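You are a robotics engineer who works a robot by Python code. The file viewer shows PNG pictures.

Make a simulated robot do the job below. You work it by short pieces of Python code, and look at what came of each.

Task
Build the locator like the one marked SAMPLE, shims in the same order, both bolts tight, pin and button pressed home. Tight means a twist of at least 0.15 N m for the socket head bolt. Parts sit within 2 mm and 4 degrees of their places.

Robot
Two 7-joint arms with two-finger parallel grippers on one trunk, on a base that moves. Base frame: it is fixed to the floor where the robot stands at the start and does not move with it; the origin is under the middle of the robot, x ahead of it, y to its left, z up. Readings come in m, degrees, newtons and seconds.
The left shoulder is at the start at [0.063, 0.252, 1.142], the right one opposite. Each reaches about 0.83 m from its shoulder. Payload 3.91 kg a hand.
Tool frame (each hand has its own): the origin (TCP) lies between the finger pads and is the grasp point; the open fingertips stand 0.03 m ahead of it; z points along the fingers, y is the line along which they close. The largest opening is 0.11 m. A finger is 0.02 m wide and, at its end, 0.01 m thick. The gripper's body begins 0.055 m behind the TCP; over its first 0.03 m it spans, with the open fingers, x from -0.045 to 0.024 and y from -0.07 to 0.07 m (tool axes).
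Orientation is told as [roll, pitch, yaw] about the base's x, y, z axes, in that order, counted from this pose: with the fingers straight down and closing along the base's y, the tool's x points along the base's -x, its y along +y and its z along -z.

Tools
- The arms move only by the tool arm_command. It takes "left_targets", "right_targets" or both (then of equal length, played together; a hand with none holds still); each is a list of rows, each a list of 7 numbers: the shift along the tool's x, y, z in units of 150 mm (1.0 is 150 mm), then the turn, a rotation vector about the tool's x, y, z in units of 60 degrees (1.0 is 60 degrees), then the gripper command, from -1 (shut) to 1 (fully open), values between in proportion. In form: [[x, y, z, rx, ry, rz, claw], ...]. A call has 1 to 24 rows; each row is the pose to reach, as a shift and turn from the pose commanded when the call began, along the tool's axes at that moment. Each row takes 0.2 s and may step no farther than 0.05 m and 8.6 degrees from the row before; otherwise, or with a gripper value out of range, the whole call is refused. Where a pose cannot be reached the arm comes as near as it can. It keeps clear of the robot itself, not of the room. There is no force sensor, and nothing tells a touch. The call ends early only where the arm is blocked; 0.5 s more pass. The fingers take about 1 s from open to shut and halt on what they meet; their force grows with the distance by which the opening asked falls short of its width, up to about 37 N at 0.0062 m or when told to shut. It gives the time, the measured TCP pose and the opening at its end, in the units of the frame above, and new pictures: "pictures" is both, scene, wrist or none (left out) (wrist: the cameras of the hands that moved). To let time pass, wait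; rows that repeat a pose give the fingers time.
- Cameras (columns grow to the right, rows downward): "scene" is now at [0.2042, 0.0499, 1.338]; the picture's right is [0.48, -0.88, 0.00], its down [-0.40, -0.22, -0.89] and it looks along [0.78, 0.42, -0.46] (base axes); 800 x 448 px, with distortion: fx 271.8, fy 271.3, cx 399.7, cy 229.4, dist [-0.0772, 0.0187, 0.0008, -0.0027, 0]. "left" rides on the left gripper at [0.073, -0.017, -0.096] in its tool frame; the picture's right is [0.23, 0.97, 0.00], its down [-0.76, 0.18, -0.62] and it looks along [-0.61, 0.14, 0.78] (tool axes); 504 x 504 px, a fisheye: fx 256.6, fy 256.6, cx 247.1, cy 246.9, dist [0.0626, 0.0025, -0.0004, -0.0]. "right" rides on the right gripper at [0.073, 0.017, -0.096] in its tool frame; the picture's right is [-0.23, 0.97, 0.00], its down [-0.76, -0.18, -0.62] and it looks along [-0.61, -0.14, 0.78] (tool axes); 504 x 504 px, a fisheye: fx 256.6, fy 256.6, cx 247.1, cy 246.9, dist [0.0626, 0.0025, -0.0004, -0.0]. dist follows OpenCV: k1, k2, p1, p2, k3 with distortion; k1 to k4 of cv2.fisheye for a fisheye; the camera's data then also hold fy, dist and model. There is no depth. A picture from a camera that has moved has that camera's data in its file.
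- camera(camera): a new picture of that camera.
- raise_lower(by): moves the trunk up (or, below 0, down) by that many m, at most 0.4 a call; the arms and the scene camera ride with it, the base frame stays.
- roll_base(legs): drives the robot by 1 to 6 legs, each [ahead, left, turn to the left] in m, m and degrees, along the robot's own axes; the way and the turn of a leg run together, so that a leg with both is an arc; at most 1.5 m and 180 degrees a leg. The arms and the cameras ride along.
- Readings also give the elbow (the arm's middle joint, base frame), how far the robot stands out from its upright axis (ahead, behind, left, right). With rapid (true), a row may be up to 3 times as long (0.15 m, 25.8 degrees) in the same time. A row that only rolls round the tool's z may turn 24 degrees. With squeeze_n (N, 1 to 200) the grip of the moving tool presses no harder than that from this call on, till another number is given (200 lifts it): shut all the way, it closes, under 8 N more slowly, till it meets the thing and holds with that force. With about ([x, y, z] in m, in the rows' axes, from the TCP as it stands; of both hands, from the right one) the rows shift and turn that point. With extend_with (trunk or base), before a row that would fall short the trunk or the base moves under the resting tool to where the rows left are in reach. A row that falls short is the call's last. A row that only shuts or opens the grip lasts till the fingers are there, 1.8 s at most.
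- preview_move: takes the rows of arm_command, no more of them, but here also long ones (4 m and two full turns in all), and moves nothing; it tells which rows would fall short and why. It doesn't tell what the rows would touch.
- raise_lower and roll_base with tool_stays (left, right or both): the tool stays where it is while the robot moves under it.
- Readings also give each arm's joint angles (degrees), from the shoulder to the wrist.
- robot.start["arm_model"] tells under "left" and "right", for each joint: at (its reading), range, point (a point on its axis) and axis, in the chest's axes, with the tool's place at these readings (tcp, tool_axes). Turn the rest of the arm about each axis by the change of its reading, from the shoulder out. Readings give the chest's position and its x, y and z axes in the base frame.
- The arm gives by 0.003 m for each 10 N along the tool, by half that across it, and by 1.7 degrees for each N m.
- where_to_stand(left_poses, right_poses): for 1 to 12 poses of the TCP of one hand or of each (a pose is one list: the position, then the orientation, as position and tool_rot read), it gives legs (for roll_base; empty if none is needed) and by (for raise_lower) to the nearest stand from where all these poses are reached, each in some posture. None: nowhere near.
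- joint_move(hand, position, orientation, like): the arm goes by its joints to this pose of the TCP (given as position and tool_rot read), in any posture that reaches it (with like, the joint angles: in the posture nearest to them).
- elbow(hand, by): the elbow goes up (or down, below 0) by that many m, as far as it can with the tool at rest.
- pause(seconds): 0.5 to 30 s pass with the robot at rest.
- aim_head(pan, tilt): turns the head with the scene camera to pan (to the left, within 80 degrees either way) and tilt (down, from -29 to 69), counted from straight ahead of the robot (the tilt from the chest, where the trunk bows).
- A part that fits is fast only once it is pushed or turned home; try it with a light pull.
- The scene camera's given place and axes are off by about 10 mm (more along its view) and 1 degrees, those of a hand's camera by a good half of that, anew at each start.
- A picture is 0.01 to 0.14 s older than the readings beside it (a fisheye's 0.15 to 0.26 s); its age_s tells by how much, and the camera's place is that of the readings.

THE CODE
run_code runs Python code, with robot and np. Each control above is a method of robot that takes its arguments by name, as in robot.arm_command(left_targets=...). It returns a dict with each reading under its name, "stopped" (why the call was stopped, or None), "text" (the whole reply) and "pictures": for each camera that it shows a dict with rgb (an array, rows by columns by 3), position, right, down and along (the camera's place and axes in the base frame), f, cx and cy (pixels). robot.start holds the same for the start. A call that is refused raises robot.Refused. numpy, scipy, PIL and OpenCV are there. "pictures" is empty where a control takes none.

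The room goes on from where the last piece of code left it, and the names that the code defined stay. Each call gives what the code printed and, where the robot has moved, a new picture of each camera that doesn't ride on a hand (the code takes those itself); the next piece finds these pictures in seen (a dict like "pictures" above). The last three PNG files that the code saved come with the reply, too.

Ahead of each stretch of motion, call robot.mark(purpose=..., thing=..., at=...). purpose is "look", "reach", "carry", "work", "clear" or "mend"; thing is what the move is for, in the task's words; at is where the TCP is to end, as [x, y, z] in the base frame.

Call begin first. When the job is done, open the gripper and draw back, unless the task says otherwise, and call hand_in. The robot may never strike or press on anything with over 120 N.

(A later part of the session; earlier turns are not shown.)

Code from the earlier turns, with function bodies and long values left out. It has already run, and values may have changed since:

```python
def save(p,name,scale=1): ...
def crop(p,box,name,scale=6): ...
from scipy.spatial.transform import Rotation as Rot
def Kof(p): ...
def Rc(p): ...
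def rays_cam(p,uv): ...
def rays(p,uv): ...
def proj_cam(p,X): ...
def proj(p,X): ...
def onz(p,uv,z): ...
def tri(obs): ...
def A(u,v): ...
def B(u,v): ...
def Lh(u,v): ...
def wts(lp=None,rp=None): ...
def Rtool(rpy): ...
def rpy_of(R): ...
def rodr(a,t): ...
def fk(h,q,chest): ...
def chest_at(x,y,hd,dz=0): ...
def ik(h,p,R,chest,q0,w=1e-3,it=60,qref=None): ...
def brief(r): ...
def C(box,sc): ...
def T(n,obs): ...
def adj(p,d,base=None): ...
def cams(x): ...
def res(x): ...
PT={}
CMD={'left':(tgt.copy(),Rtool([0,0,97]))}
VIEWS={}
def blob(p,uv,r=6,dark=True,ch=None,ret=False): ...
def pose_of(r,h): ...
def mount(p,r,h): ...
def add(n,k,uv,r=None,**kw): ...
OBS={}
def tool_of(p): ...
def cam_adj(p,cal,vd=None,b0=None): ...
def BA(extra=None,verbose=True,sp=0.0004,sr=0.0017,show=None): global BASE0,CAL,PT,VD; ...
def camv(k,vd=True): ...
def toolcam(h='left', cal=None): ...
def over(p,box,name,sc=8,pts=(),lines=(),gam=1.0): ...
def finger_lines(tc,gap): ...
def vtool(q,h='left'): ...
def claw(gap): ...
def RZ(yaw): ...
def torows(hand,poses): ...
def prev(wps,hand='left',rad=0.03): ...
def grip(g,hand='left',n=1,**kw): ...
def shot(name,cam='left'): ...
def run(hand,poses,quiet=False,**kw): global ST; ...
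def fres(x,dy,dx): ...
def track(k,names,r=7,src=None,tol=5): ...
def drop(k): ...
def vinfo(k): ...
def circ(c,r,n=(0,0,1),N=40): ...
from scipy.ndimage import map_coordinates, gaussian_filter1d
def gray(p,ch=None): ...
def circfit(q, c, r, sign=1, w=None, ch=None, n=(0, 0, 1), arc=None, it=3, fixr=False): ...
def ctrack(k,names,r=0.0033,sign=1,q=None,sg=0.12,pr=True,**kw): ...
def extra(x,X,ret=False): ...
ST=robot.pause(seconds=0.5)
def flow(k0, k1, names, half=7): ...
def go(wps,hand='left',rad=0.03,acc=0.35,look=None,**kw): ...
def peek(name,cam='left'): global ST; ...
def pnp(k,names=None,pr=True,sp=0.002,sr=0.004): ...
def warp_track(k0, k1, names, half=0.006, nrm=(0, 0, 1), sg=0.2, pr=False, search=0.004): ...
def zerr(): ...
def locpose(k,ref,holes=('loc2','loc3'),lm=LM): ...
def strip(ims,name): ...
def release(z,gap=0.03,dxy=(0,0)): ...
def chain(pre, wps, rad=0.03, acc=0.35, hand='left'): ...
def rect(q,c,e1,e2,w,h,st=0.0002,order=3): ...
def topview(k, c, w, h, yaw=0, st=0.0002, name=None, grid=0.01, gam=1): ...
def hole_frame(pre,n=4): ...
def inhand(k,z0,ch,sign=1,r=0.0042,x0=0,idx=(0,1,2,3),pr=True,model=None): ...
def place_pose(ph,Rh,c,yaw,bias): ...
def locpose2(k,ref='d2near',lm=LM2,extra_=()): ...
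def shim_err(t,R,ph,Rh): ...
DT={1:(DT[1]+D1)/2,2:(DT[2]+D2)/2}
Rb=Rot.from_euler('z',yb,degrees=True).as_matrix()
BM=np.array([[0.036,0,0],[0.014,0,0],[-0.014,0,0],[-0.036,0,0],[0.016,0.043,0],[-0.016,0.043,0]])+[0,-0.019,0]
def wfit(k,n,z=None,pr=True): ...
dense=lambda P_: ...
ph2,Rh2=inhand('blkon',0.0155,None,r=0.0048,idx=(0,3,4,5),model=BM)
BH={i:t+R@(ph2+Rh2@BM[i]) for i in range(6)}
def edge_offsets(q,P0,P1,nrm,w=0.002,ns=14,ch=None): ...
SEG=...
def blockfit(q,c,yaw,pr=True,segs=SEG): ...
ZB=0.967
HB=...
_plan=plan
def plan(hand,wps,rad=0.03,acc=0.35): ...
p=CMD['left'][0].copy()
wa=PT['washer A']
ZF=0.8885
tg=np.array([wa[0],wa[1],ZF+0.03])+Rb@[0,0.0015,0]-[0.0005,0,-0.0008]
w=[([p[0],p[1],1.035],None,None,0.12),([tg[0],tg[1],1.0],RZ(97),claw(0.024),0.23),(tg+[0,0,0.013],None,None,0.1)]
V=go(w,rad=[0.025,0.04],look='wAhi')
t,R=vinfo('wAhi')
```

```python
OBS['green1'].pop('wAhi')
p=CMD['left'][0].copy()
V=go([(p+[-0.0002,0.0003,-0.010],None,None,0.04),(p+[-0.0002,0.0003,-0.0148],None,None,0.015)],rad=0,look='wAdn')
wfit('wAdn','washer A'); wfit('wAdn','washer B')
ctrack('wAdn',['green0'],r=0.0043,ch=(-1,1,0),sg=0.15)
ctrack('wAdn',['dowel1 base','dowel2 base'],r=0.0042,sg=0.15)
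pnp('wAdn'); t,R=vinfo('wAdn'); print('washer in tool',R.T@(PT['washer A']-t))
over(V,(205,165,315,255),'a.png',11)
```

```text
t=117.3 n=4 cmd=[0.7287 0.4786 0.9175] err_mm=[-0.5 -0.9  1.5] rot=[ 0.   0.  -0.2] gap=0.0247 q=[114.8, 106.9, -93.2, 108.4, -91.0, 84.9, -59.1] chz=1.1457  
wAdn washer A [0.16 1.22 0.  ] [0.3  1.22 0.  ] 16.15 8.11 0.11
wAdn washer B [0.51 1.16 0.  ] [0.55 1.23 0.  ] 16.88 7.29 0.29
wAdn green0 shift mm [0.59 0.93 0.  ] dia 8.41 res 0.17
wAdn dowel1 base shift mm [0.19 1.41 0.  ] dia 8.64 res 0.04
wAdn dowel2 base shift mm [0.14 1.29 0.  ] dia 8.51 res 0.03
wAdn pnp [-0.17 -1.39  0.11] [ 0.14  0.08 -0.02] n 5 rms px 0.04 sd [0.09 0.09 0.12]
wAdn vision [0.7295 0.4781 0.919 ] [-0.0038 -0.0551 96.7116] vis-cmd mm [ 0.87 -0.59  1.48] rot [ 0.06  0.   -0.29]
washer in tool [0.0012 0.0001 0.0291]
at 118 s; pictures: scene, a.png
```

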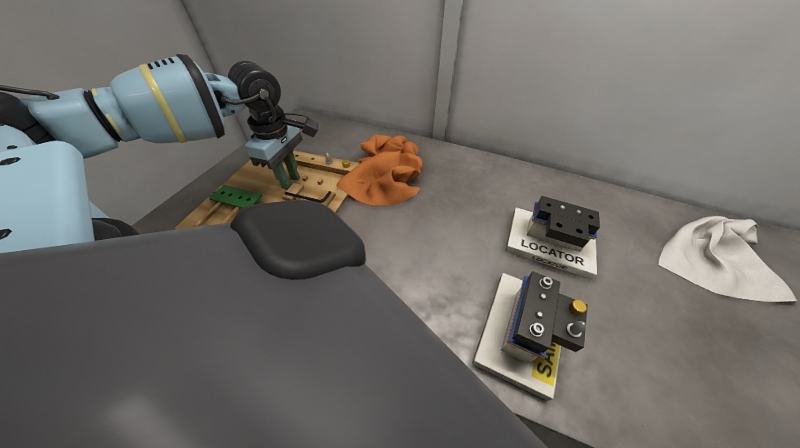

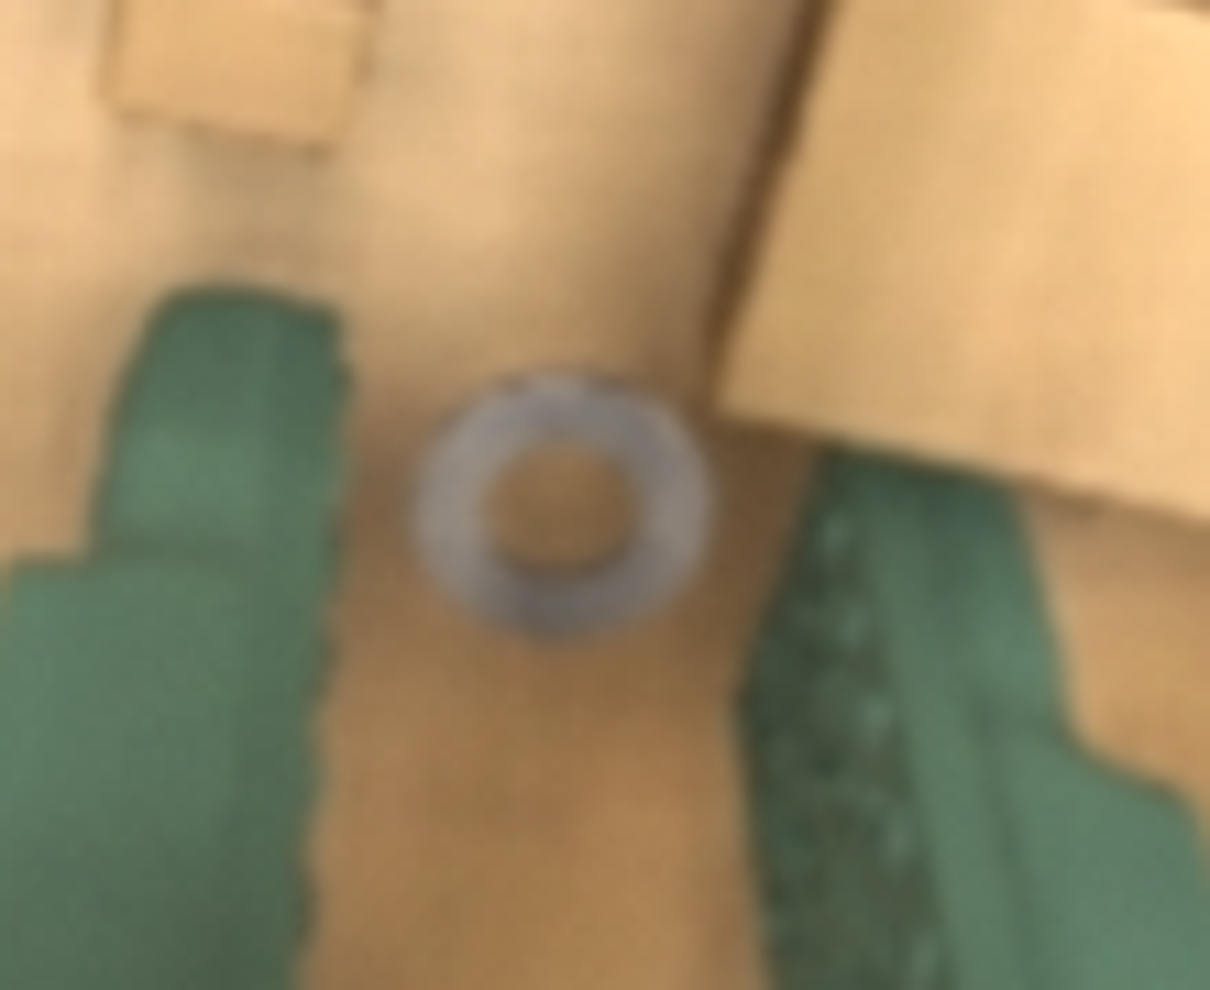

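```python
grip(-1,squeeze_n=15)
V=peek('wAg'); print(ST['left_finger_gap'])
def wash_in(k,z=0.029,x=0.0012,ch=(1,0,-1),sg=1):
    q=toolcam(); q['rgb']=VIEWS[k]['rgb']
    i=circfit(q,[x,0,z],0.0042,-sg,ch=ch,w=0.0018); print('inner',i); return i[0]
wash_in('wAg')
over(V,(205,165,315,255),'a.png',11)
```

```text
t=118.9 n=1 cmd=[0.7287 0.4786 0.9175] err_mm=[-1.  -1.   1.5] rot=[-0.1  -0.01 -0.2 ] gap=0.0145 q=[114.8, 107.0, -93.2, 108.4, -90.9, 84.8, -59.2] chz=1.1456  
0.0145
inner (array([ 0.0008, -0.0004,  0.029 ]), np.float64(0.003999328638541499), np.float64(0.09541837098709575))
at 119 s; pictures: scene, a.png
```

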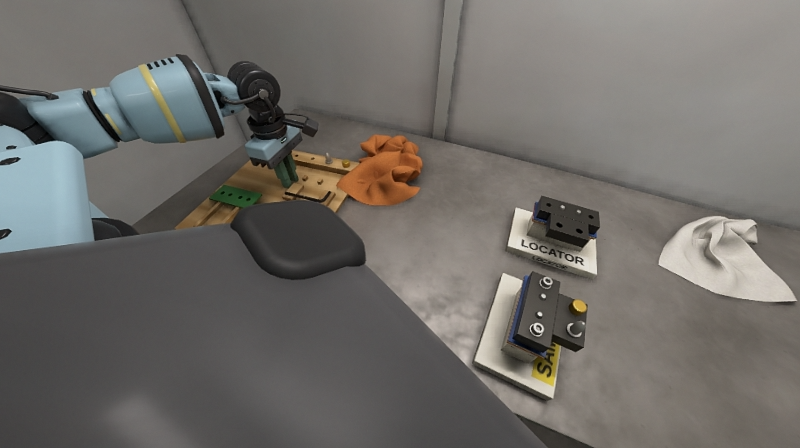

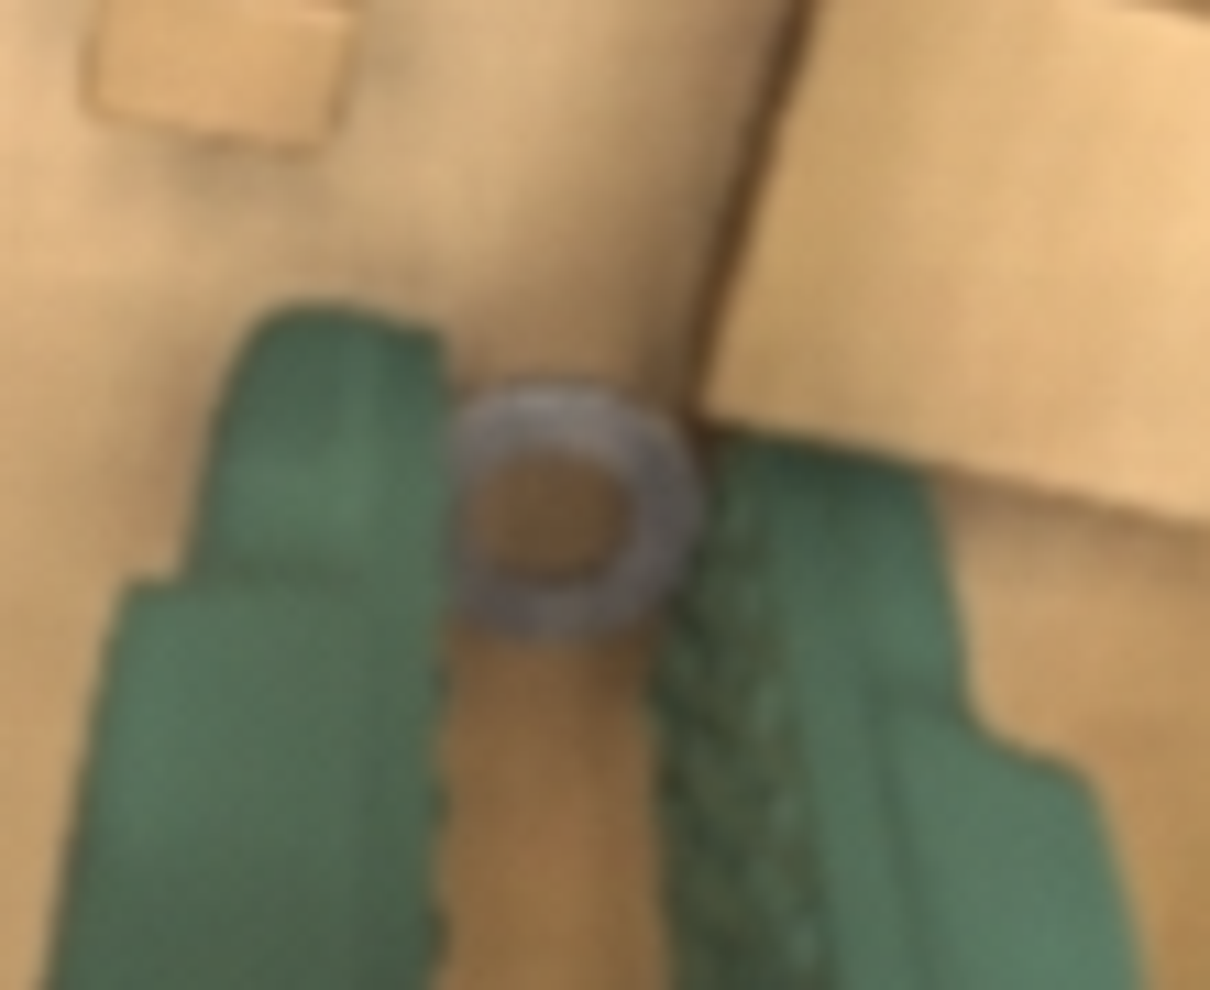

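```python
wT=np.array([0.0008,-0.0003,0.0306])
BIAS_L=np.array([0.0007,-0.0002,-0.0008])
tg=HB['L']+[0,0,0.006]-RZ(92)@wT-BIAS_L
robot.mark(purpose='carry',thing='first washer',at=list(tg-[0,0,0.006]))
p=CMD['left'][0].copy()
go([(p+[0,0.0005,0.016],None,None,0.04)])
V=shot('wAup'); over(V,(205,165,315,255),'a.png',7)
if ST['left_finger_gap']>0.012:
    w=[(p+[0,0,0.11],None,None,0.15),([tg[0],tg[1],1.04],RZ(92),None,0.22),(tg,None,None,0.07)]
    V=go(w,rad=[0.06,0.025],look='wAloc')
    t,R=locpose2('wAloc',ref='blkon',lm=['loc c','loc c3','mE','mL','mP','mR','samp bolt far','samp button'])
    over(V,(205,135,315,255),'b.png',10,lines=[proj(camv('wAloc'),circ(HB['L'],0.0047))],gam=0.7); save(V,'c.png',1.5)
```

```text
t=120.4 n=3 cmd=[0.7287 0.4791 0.9335] err_mm=[ 0.5 -0.9  0.4] rot=[-0.09 -0.11 -0.2 ] gap=0.0144 q=[117.0, 107.2, -92.1, 108.6, -90.5, 87.9, -59.2] chz=1.1451  
t=124.8 n=20 cmd=[ 0.8151 -0.0491  1.0044] err_mm=[ 1.5 -1.3 -0.8] rot=[-0.01  0.3   0.  ] gap=0.0144 q=[118.6, 25.6, -83.9, 77.6, -89.4, 97.4, -13.3] chz=1.1492  
miss loc c3 0.72
miss mR 0.63
wAloc pnp [-1.47 -1.26 -1.11] [ 0.09  0.19 -0.07] n 6 rms px 0.2 sd [0.34 0.4  0.48]
wAloc vision [ 0.8159 -0.0497  1.0035] [ 0.351  -0.2996 91.7727] vis-cmd mm [ 0.83 -0.62 -0.9 ] rot [ 0.29  0.36 -0.23]
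at 125 s; pictures: scene, a.png, b.png, c.png
```

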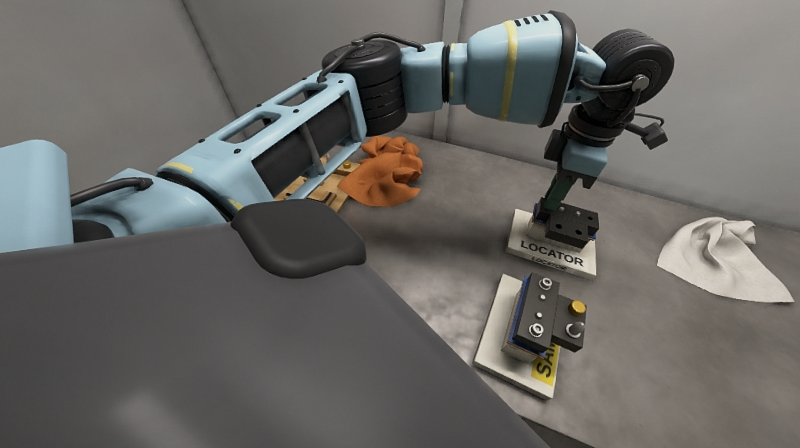

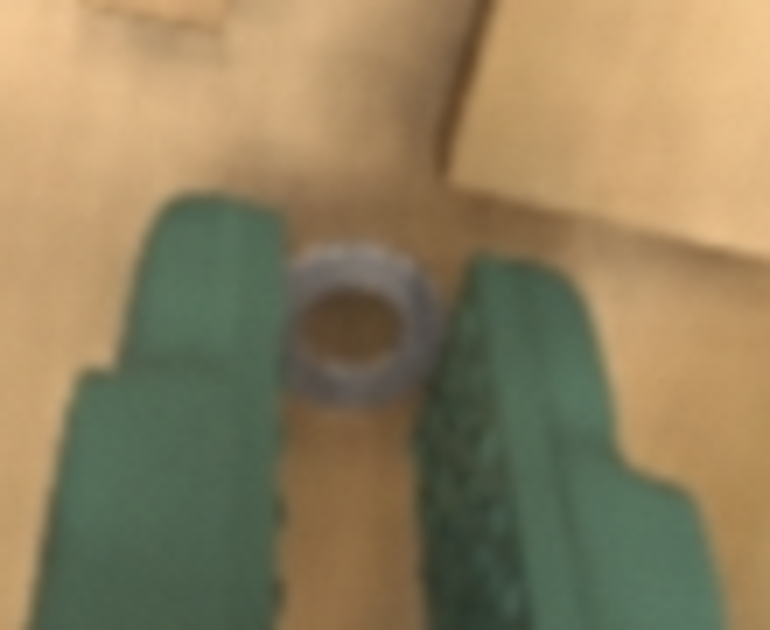

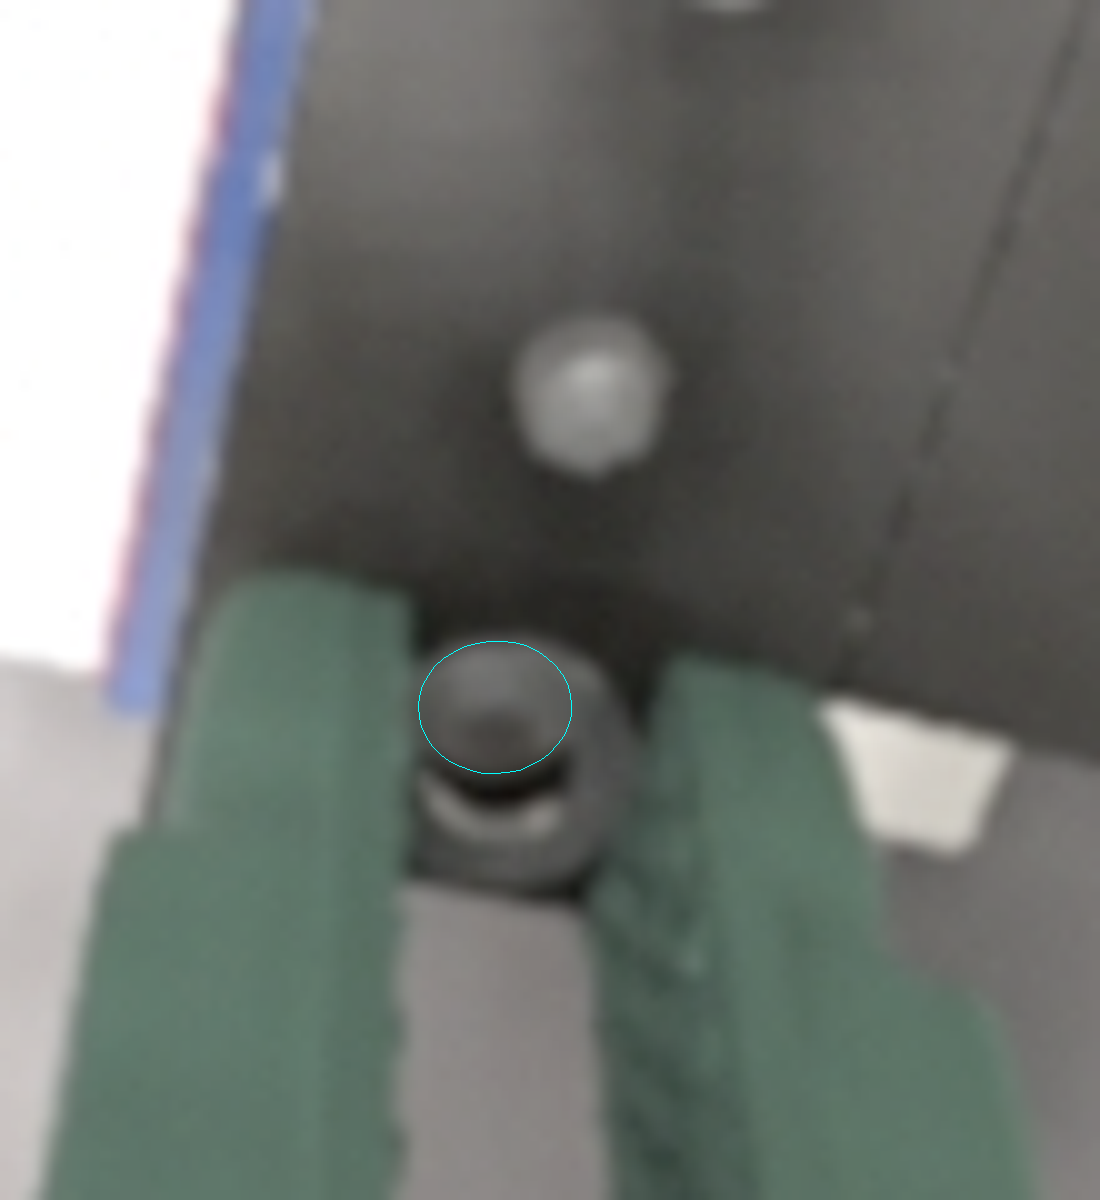

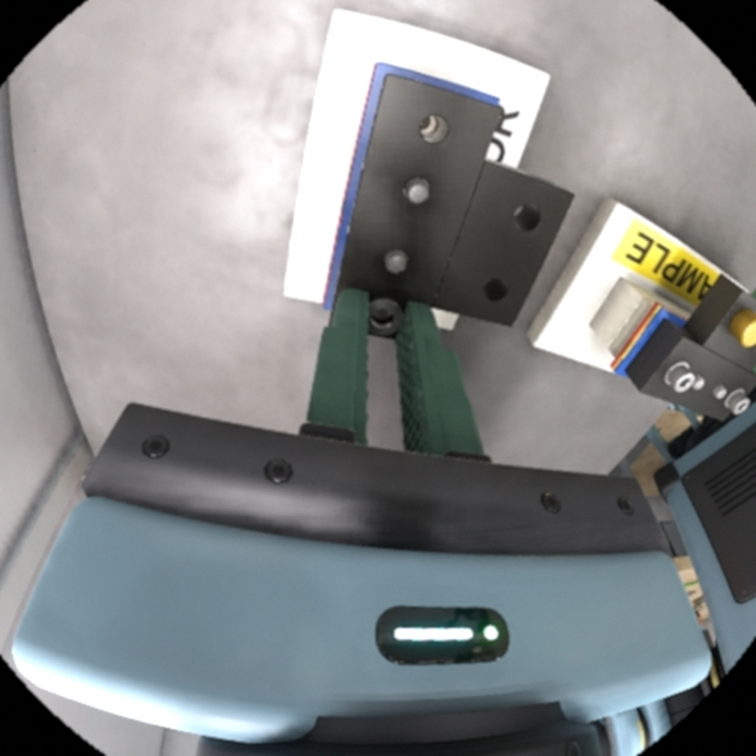

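```python
LM3=['loc c','loc c3','loc c2','mE','mL','samp bolt far','samp bolt near','samp plate2']
for n in OBS: OBS[n].pop('wAloc',None)
t,R=locpose2('wAloc',ref='d1near',lm=LM3)
q=camv('wAloc')
print('block edges',blockfit(q,np.array([0.8173,-0.0858,0.967]),1.8))
for n in ('R','but','pin'):
    o=circfit(q,HB[n],0.0048,0,w=0.0012); print(n,(o[0]-HB[n])*1000,o[1]*2000,o[2])
for i in (1,2):
    o=circfit(q,DT[i],0.003,-1,w=0.0012); print(i,(o[0]-DT[i])*1000,o[1]*2000)
print('hole-washer',HB['L']-(t+R@wT))
topview('wAloc',[0.80,-0.0858,0.967],0.12,0.1,0,0.0001,'a.png',gam=0.6)
tc=toolcam(); strip([over(VIEWS[k],(235,190,280,232),None,14,lines=[proj(tc,circ([0.0008,-0.0003,0.029],r)) for r in (0.008,0.0042)],gam=0.6) for k in ('wAg','wAloc')],'b.png')
```

```text
wAloc pnp [-1.69 -1.06 -0.85] [ 0.01  0.02 -0.06] n 8 rms px 0.09 sd [0.19 0.23 0.2 ]
wAloc vision [ 0.8157 -0.0495  1.0038] [ 0.189  -0.2169 91.7786] vis-cmd mm [ 0.61 -0.42 -0.64] rot [ 0.21  0.2  -0.22]
block edges [ 0.15 -0.16  0.65 -0.2  -0.25 -0.18 -0.55]
R [-0.0262  0.3436  0.    ] 8.976743276548444 0.07808606148039737
but [-0.9513  0.3475  0.    ] 9.26452091945689 0.10917820685213148
pin [-0.3103 -0.1376  0.    ] 9.983767901674334 0.14627709437251868
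1 [-0.1069  0.2173  0.    ] 6.996397608894287
2 [-0.5226  0.6484  0.    ] 6.353811212728717
hole-washer [ 0.0002  0.0001 -0.0062]
at 125 s; pictures: a.png, b.png
```

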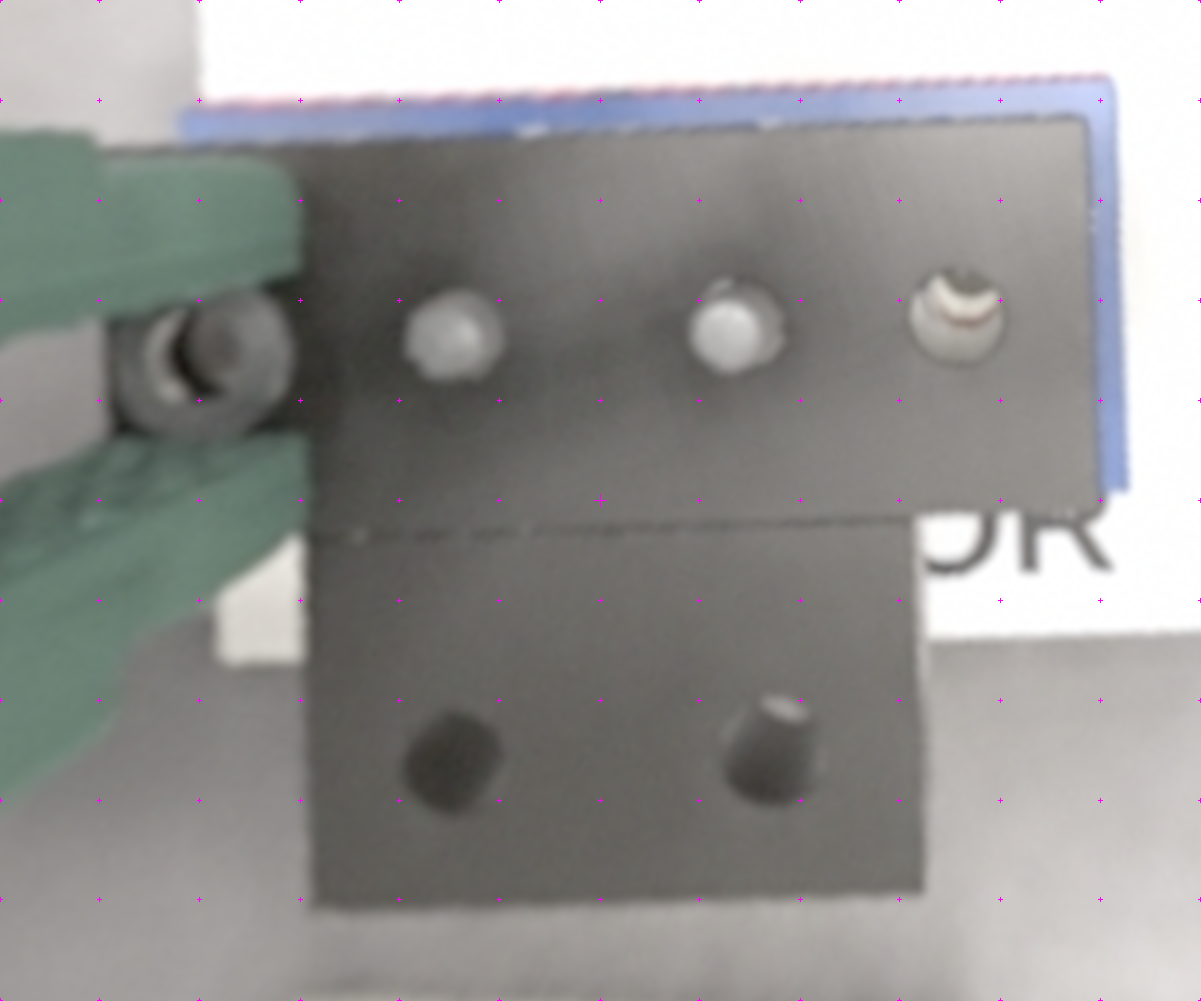

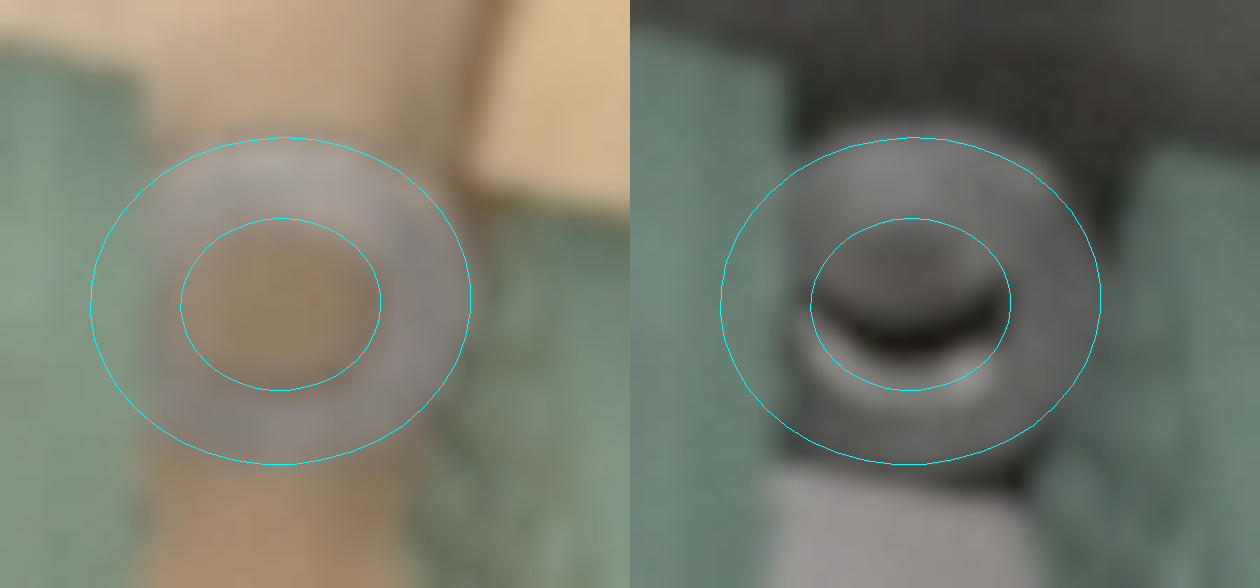

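```python
p=CMD['left'][0].copy()
go([(p+[0,0,-0.0066],None,None,0.015)])
robot.mark(purpose='clear',thing='first washer',at=[p[0],p[1],1.02])
grip(claw(0.024))
V=peek('wAon'); t,R=locpose2('wAon',ref='d1near',lm=LM3)
q=camv('wAon')
over(V,(215,165,305,245),'a.png',12,lines=[proj(q,circ(HB['L']+[0,0,0.0016],r)) for r in (0.0042,0.008)],gam=0.6)
topview('wAon',[0.816,-0.0701,ZB+0.0016],0.08,0.05,0,0.00007,'b.png',gam=0.6)
```

```text
t=126.1 n=3 cmd=[ 0.8151 -0.0491  0.9978] err_mm=[ 0.3 -1.3  0.4] rot=[-0.01  0.3   0.  ] gap=0.0144 q=[118.1, 25.7, -84.1, 77.8, -89.8, 96.9, -13.2] chz=1.1492  
t=126.6 n=1 cmd=[ 0.8151 -0.0491  0.9978] err_mm=[ 0.3 -1.2  0.2] rot=[-0.01  0.3   0.  ] gap=0.0246 q=[118.1, 25.7, -84.1, 77.8, -89.8, 96.9, -13.2] chz=1.1492  
wAon pnp [-1.07 -0.3   0.72] [ 0.05  0.06 -0.  ] n 8 rms px 0.06 sd [0.18 0.21 0.19]
wAon vision [ 0.8158 -0.0494  0.9974] [ 0.2011 -0.1722 91.8051] vis-cmd mm [ 0.72 -0.29 -0.39] rot [ 0.17  0.21 -0.19]
at 127 s; pictures: scene, a.png, b.png
```

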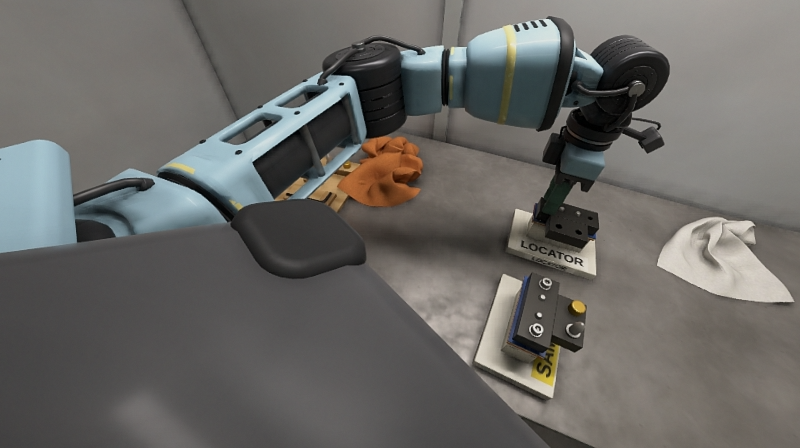

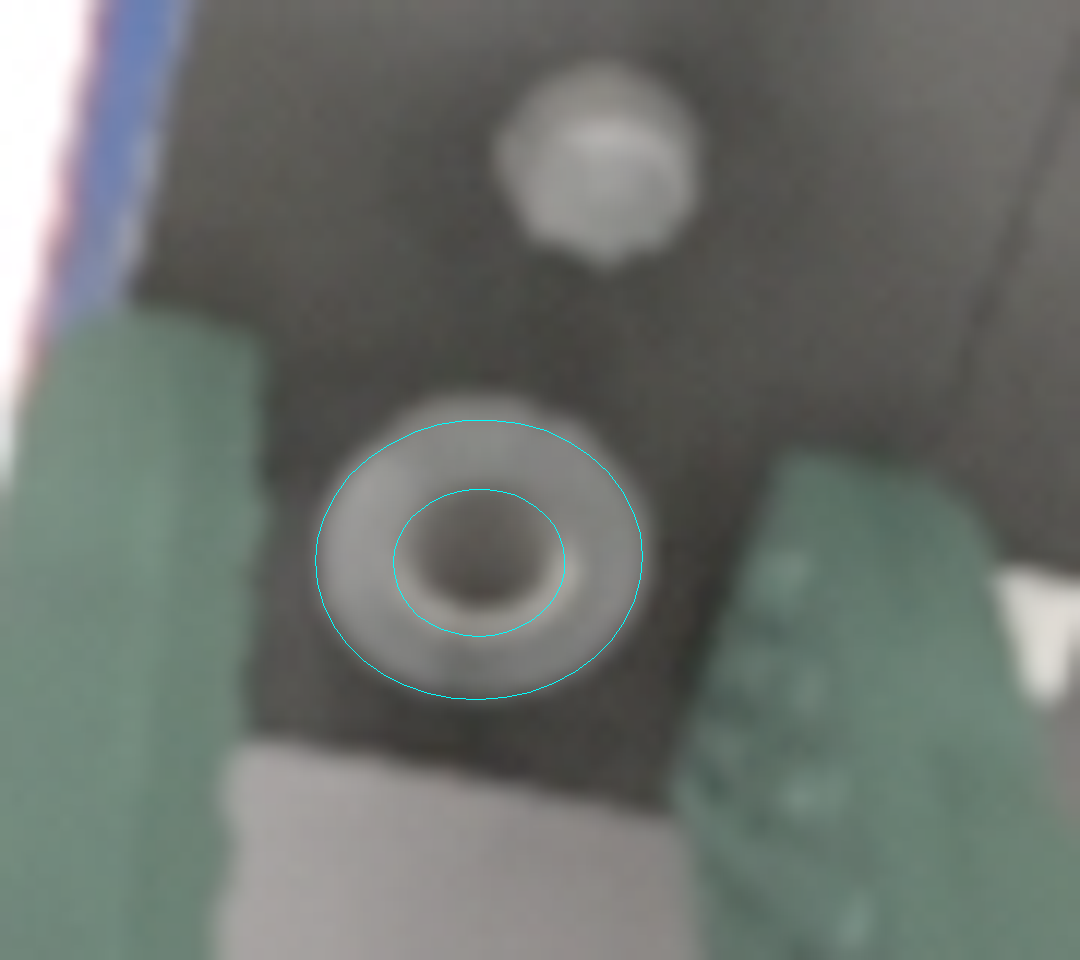

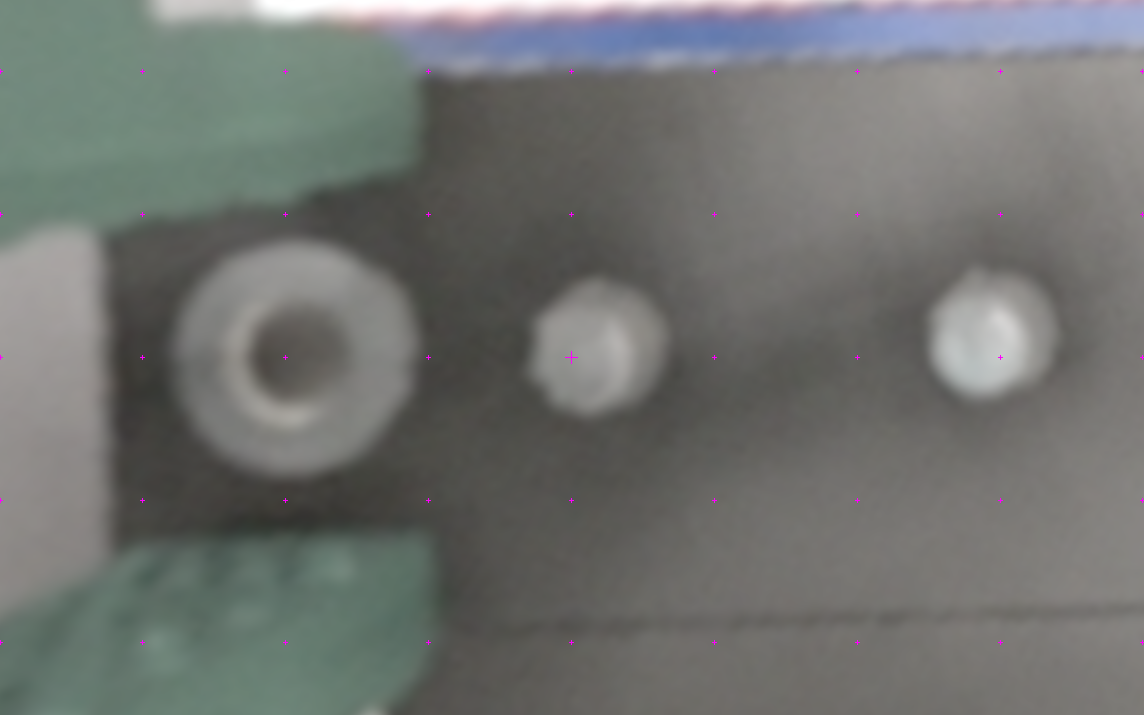

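```python
WL=np.array([0.8159,-0.0501,ZB+0.0016])
p=CMD['left'][0].copy(); wb=PT['washer B']
tg=np.array([wb[0],wb[1],ZF+0.0305])-[0.0005,-0.0003,-0.0003]
robot.mark(purpose='reach',thing='second washer',at=list(tg))
w=[([p[0],p[1],1.04],None,None,0.12),([tg[0],tg[1],1.0],RZ(97),None,0.23),(tg+[0,0,0.012],None,None,0.1)]
prev(w,rad=[0.02,0.04])
V=go(w,rad=[0.02,0.04],look='wBhi')
wfit('wBhi','washer B')
ctrack('wBhi',['green0','green1'],r=0.0043,ch=(-1,1,0),sg=0.15)
ctrack('wBhi',['dowel1 base','dowel2 base'],r=0.0042,sg=0.2)
pnp('wBhi'); t,R=vinfo('wBhi'); print('washer in tool',R.T@(PT['washer B']-t))
save(V,'a.png',1.6)
```

```text
19 rows
every row is in reach
t=131.3 n=19 cmd=[0.5815 0.4703 0.9313] err_mm=[ 0.6 -0.1  0. ] rot=[-0.22  0.17 -0.3 ] gap=0.0246 q=[117.5, 132.4, -92.9, 134.3, -91.7, 88.5, -58.6] chz=1.142  
wBhi washer B [0.09 0.11 0.  ] [0.18 0.09 0.  ] 16.2 8.16 0.11
wBhi green0 shift mm [-0.43 -0.19  0.  ] dia 8.59 res 0.12
wBhi green1 shift mm [-0.49 -0.39  0.  ] dia 8.36 res 0.15
wBhi dowel1 base shift mm [-1.63 -0.66  0.  ] dia 8.26 res 0.69
wBhi dowel2 base shift mm [ 0.1  -0.67  0.  ] dia 6.75 res 0.25
wBhi pnp [ 0.54 -0.61  1.53] [-0.4   0.22  0.27] n 5 rms px 0.27 sd [0.15 0.24 0.42]
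wBhi vision [0.5829 0.4694 0.9317] [ 0.5381  0.4844 96.9735] vis-cmd mm [ 1.41 -0.88  0.36] rot [-0.55  0.48 -0.03]
washer in tool [-0.001   0.0004  0.0416]
at 132 s; pictures: scene, a.png
```

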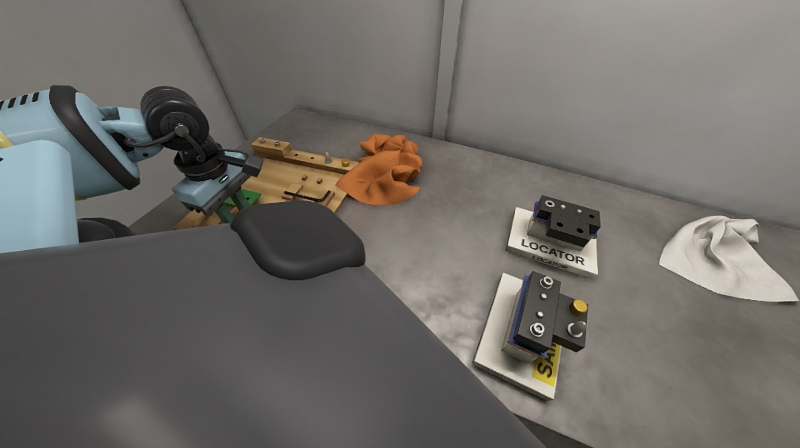

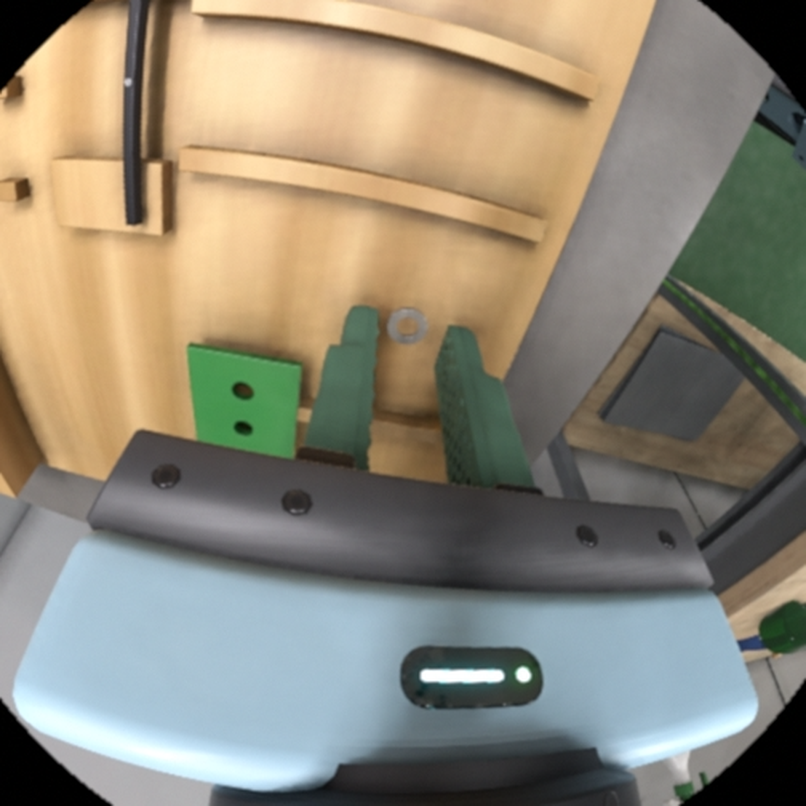

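```python
for n in ('dowel1 base','dowel2 base'): OBS[n].pop('wBhi')
pnp('wBhi',sp=0.001,sr=0.002); t,R=vinfo('wBhi'); wt=R.T@(PT['washer B']-t); print(wt)
p=CMD['left'][0].copy(); dxy=R@[wt[0]-0.0005,wt[1],0]; dz=wt[2]-0.0291+0.0017
go([(p+dxy-[0,0,dz-0.005],None,None,0.04),(p+dxy-[0,0,dz],None,None,0.015)],rad=0)
grip(-1,squeeze_n=15)
V=peek('wBg'); print(ST['left_finger_gap'])
wi=wash_in('wBg',x=0.0005)
ctrack('wBg',['green0','green1'],r=0.0043,ch=(-1,1,0),sg=0.15); pnp('wBg',sp=0.001,sr=0.002); vinfo('wBg')
over(V,(205,165,315,255),'a.png',9)
```

```text
wBhi pnp [ 0.16 -0.66  1.08] [-0.    0.02 -0.09] n 3 rms px 0.04 sd [0.12 0.19 0.26]
wBhi vision [0.5825 0.4694 0.9312] [ 0.2886  0.1203 96.6106] vis-cmd mm [ 1.04 -0.93 -0.09] rot [-0.15  0.27 -0.39]
[-0.0008  0.0003  0.0412]
t=132.6 n=3 cmd=[0.5811 0.4715 0.9175] err_mm=[-0.6 -0.8  2.1] rot=[-0.21  0.08 -0.3 ] gap=0.0247 q=[118.6, 132.4, -96.6, 134.0, -94.3, 87.1, -58.8] chz=1.1459  
t=133.8 n=1 cmd=[0.5811 0.4715 0.9175] err_mm=[-0.8 -1.1  1.7] rot=[ 0.01 -0.1  -0.3 ] gap=0.0144 q=[118.5, 132.6, -96.6, 134.3, -94.7, 86.8, -58.7] chz=1.1458  
0.0143
inner (array([-0.    , -0.0005,  0.029 ]), np.float64(0.003978393676333111), np.float64(0.13831380035015933))
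wBg green0 shift mm [-0.24 -0.39  0.  ] dia 8.91 res 0.26
wBg green1 shift mm [-0.7   0.13  0.  ] dia 9.86 res 0.12
wBg pnp [ 0.54  1.11 -0.77] [-0.03  0.   -0.08] n 2 rms px 0.27 sd [0.22 0.76 0.73]
wBg vision [0.5817 0.4717 0.9174] [-0.2038  0.0651 96.5391] vis-cmd mm [ 0.62  0.18 -0.13] rot [-0.04 -0.21 -0.46]
at 134 s; pictures: scene, a.png
```

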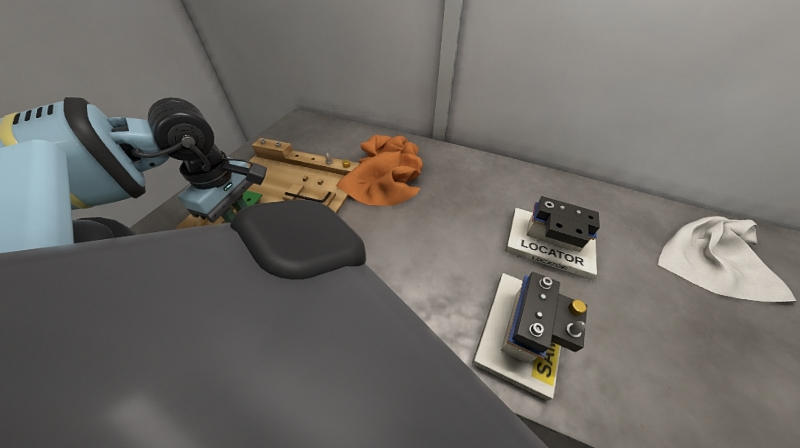

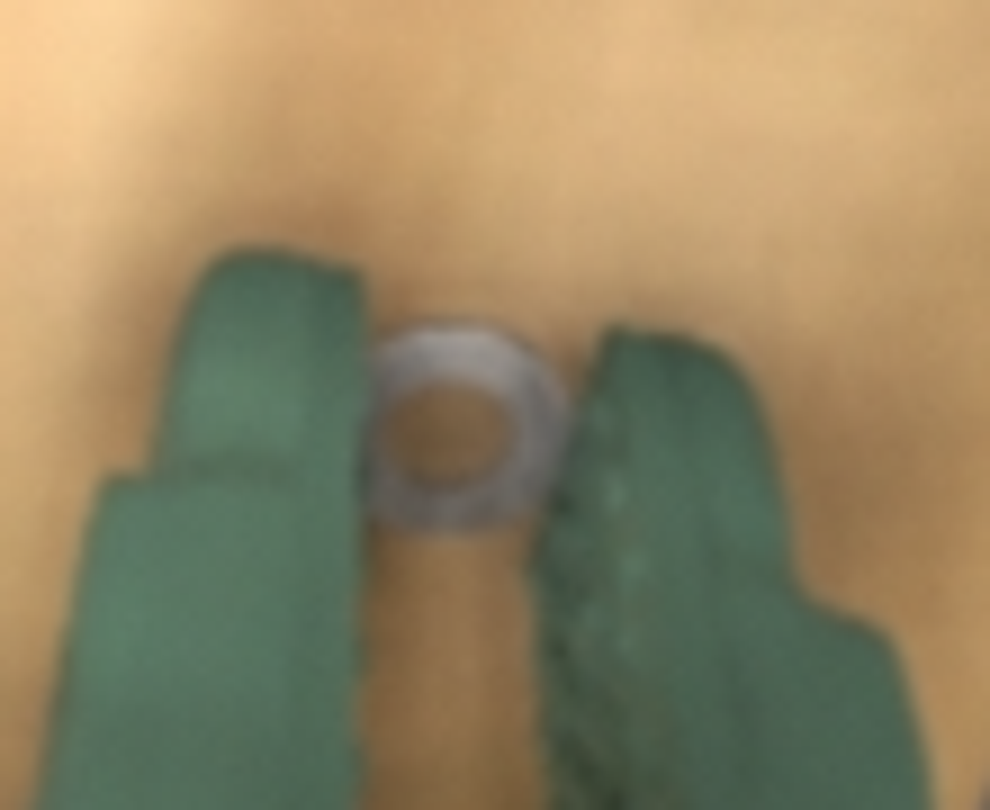

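```python
drop('wBg')
wT=np.array([-0.0001,-0.0003,0.0306])
HB['R']=np.array([0.8184,-0.1218,ZB])
tg=HB['R']+[0,0,0.006]-RZ(92)@wT-BIAS_L
robot.mark(purpose='carry',thing='second washer',at=list(tg-[0,0,0.006]))
p=CMD['left'][0].copy()
w=[(p+[0,0,0.012],None,None,0.04),(p+[0.01,0,0.11],None,None,0.15),([tg[0],tg[1],1.04],RZ(92),None,0.22),(tg,None,None,0.07)]
prev(w,rad=[0,0.06,0.025])
V=go(w,rad=[0,0.06,0.025],look='wBloc')
t,R=locpose2('wBloc',ref='d2near',lm=['loc c','loc c3','mE','mL','mP','samp bolt far','samp bolt near','samp button','samp plate2'])
print('hole-washer',HB['R']-(t+R@wT))
over(V,(205,135,315,255),'b.png',9,lines=[proj(camv('wBloc'),circ(HB['R'],0.0047))]+[proj(toolcam(),circ(wT-[0,0,0.0016],r)) for r in (0.008,0.0042)],gam=0.7); save(V,'c.png',1.5)
```

```text
23 rows
every row is in reach
t=139.3 n=23 cmd=[ 0.8174 -0.1217  1.0044] err_mm=[-1.1 -0.6 -1.3] rot=[ 0.09  0.2  -0.1 ] gap=0.0143 q=[118.5, 12.1, -81.9, 61.6, -92.4, 98.4, -15.9] chz=1.1455  
wBloc pnp [ 0.58 -0.41  1.55] [-0.02 -0.   -0.03] n 9 rms px 0.09 sd [0.23 0.21 0.34]
wBloc vision [ 0.8174 -0.1217  1.0035] [ 0.136   0.0231 91.8279] vis-cmd mm [-0.01 -0.01 -0.91] rot [-0.03  0.14 -0.17]
hole-washer [ 0.0008 -0.0002 -0.0059]
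at 140 s; pictures: scene, b.png, c.png
```

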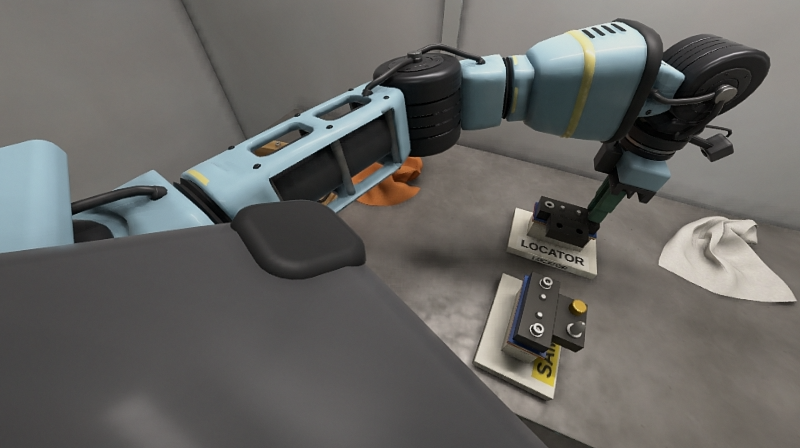

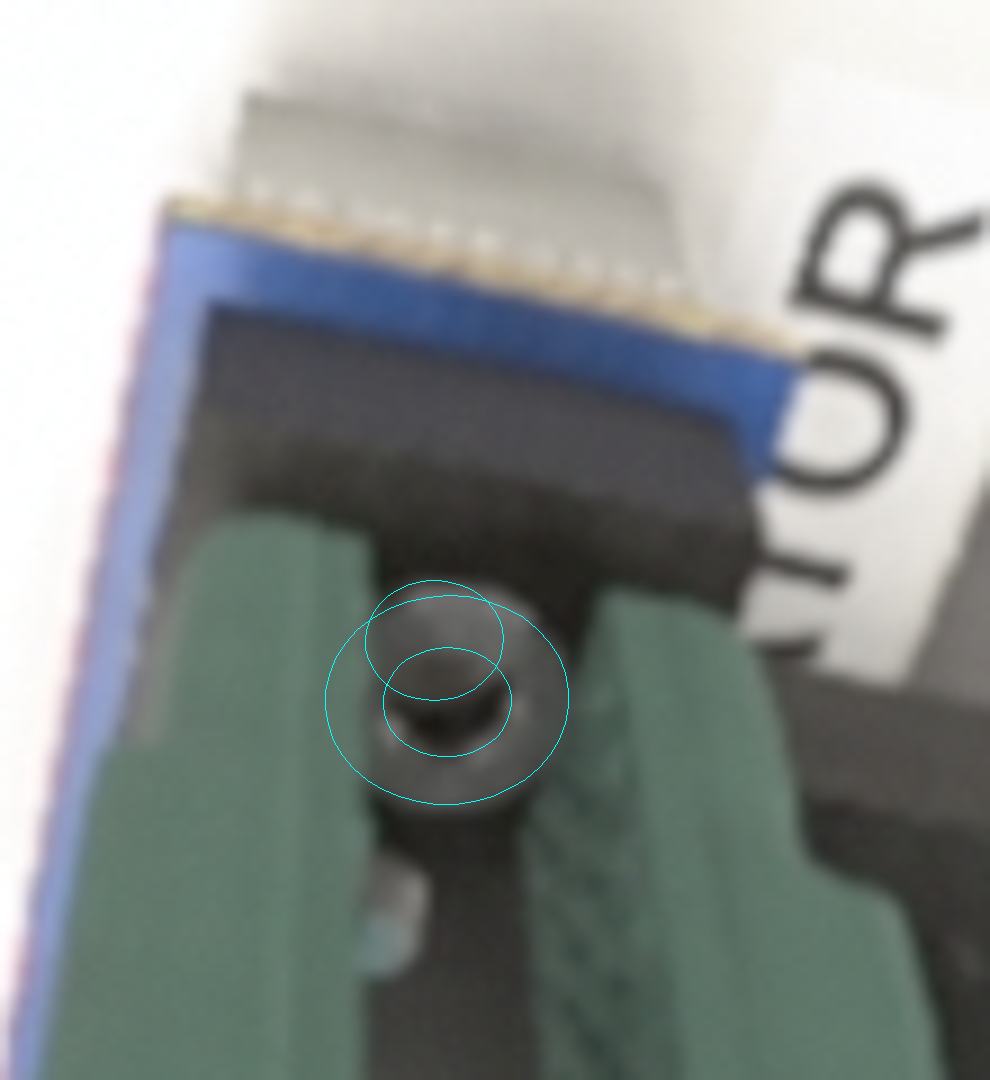

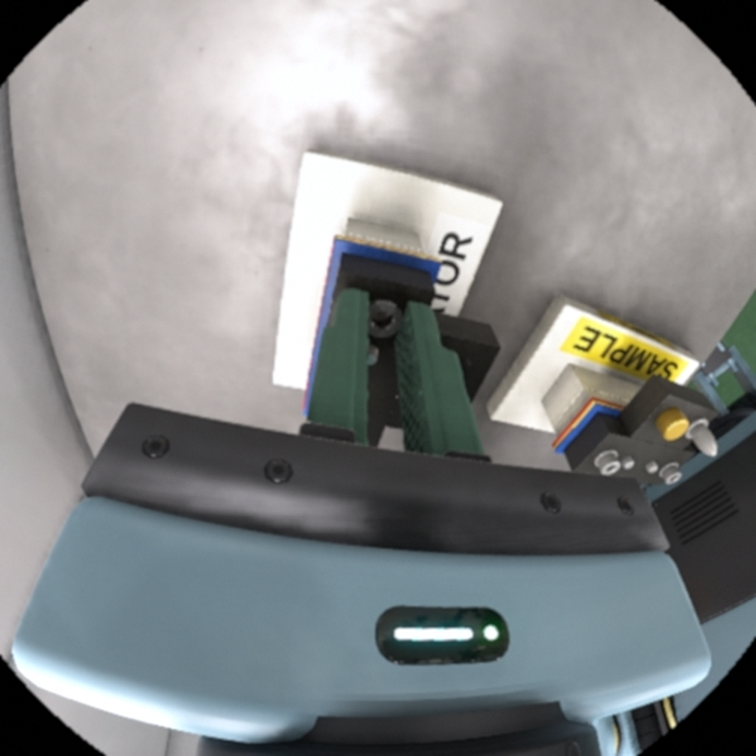

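```python
p=CMD['left'][0].copy()+[0.0007,-0.0002,0]
go([(p+[0,0,-0.003],None,None,0.015),(p+[0,0,-0.0063],None,None,0.015)],rad=0)
robot.mark(purpose='clear',thing='second washer',at=[p[0],p[1],1.02])
grip(claw(0.024))
LM4=['loc c','loc c3','mE','mL','mP','samp bolt far','samp button','samp plate2']
V=peek('wBon'); t,R=locpose2('wBon',ref='d2near',lm=LM4)
q=camv('wBon')
over(V,(215,165,305,265),'a.png',10,lines=[proj(q,circ(HB['R']+[0,0,0.0016],r)) for r in (0.0042,0.008)],gam=0.6)
topview('wBon',[0.8184,-0.1218,ZB+0.0016],0.05,0.05,0,0.00007,'b.png',gam=0.6)
```

```text
t=140.8 n=3 cmd=[ 0.8181 -0.1219  0.9981] err_mm=[-0.2 -2.  -0.1] rot=[-0.   0.1 -0.1] gap=0.0143 q=[118.0, 12.0, -82.1, 61.4, -92.8, 97.8, -16.2] chz=1.1455  
t=141.3 n=1 cmd=[ 0.8181 -0.1219  0.9981] err_mm=[-0.3 -2.   0.1] rot=[-0.   0.1 -0.1] gap=0.0242 q=[118.0, 12.0, -82.1, 61.4, -92.7, 97.8, -16.1] chz=1.1455  
miss samp bolt far 0.24
wBon pnp [-0.13  0.79 -1.2 ] [-0.1  -0.01  0.02] n 7 rms px 0.11 sd [0.25 0.22 0.38]
wBon vision [ 0.8186 -0.122   0.9973] [ 0.2313  0.0071 91.8422] vis-cmd mm [ 0.54 -0.05 -0.81] rot [-0.01  0.23 -0.16]
at 142 s; pictures: scene, a.png, b.png
```

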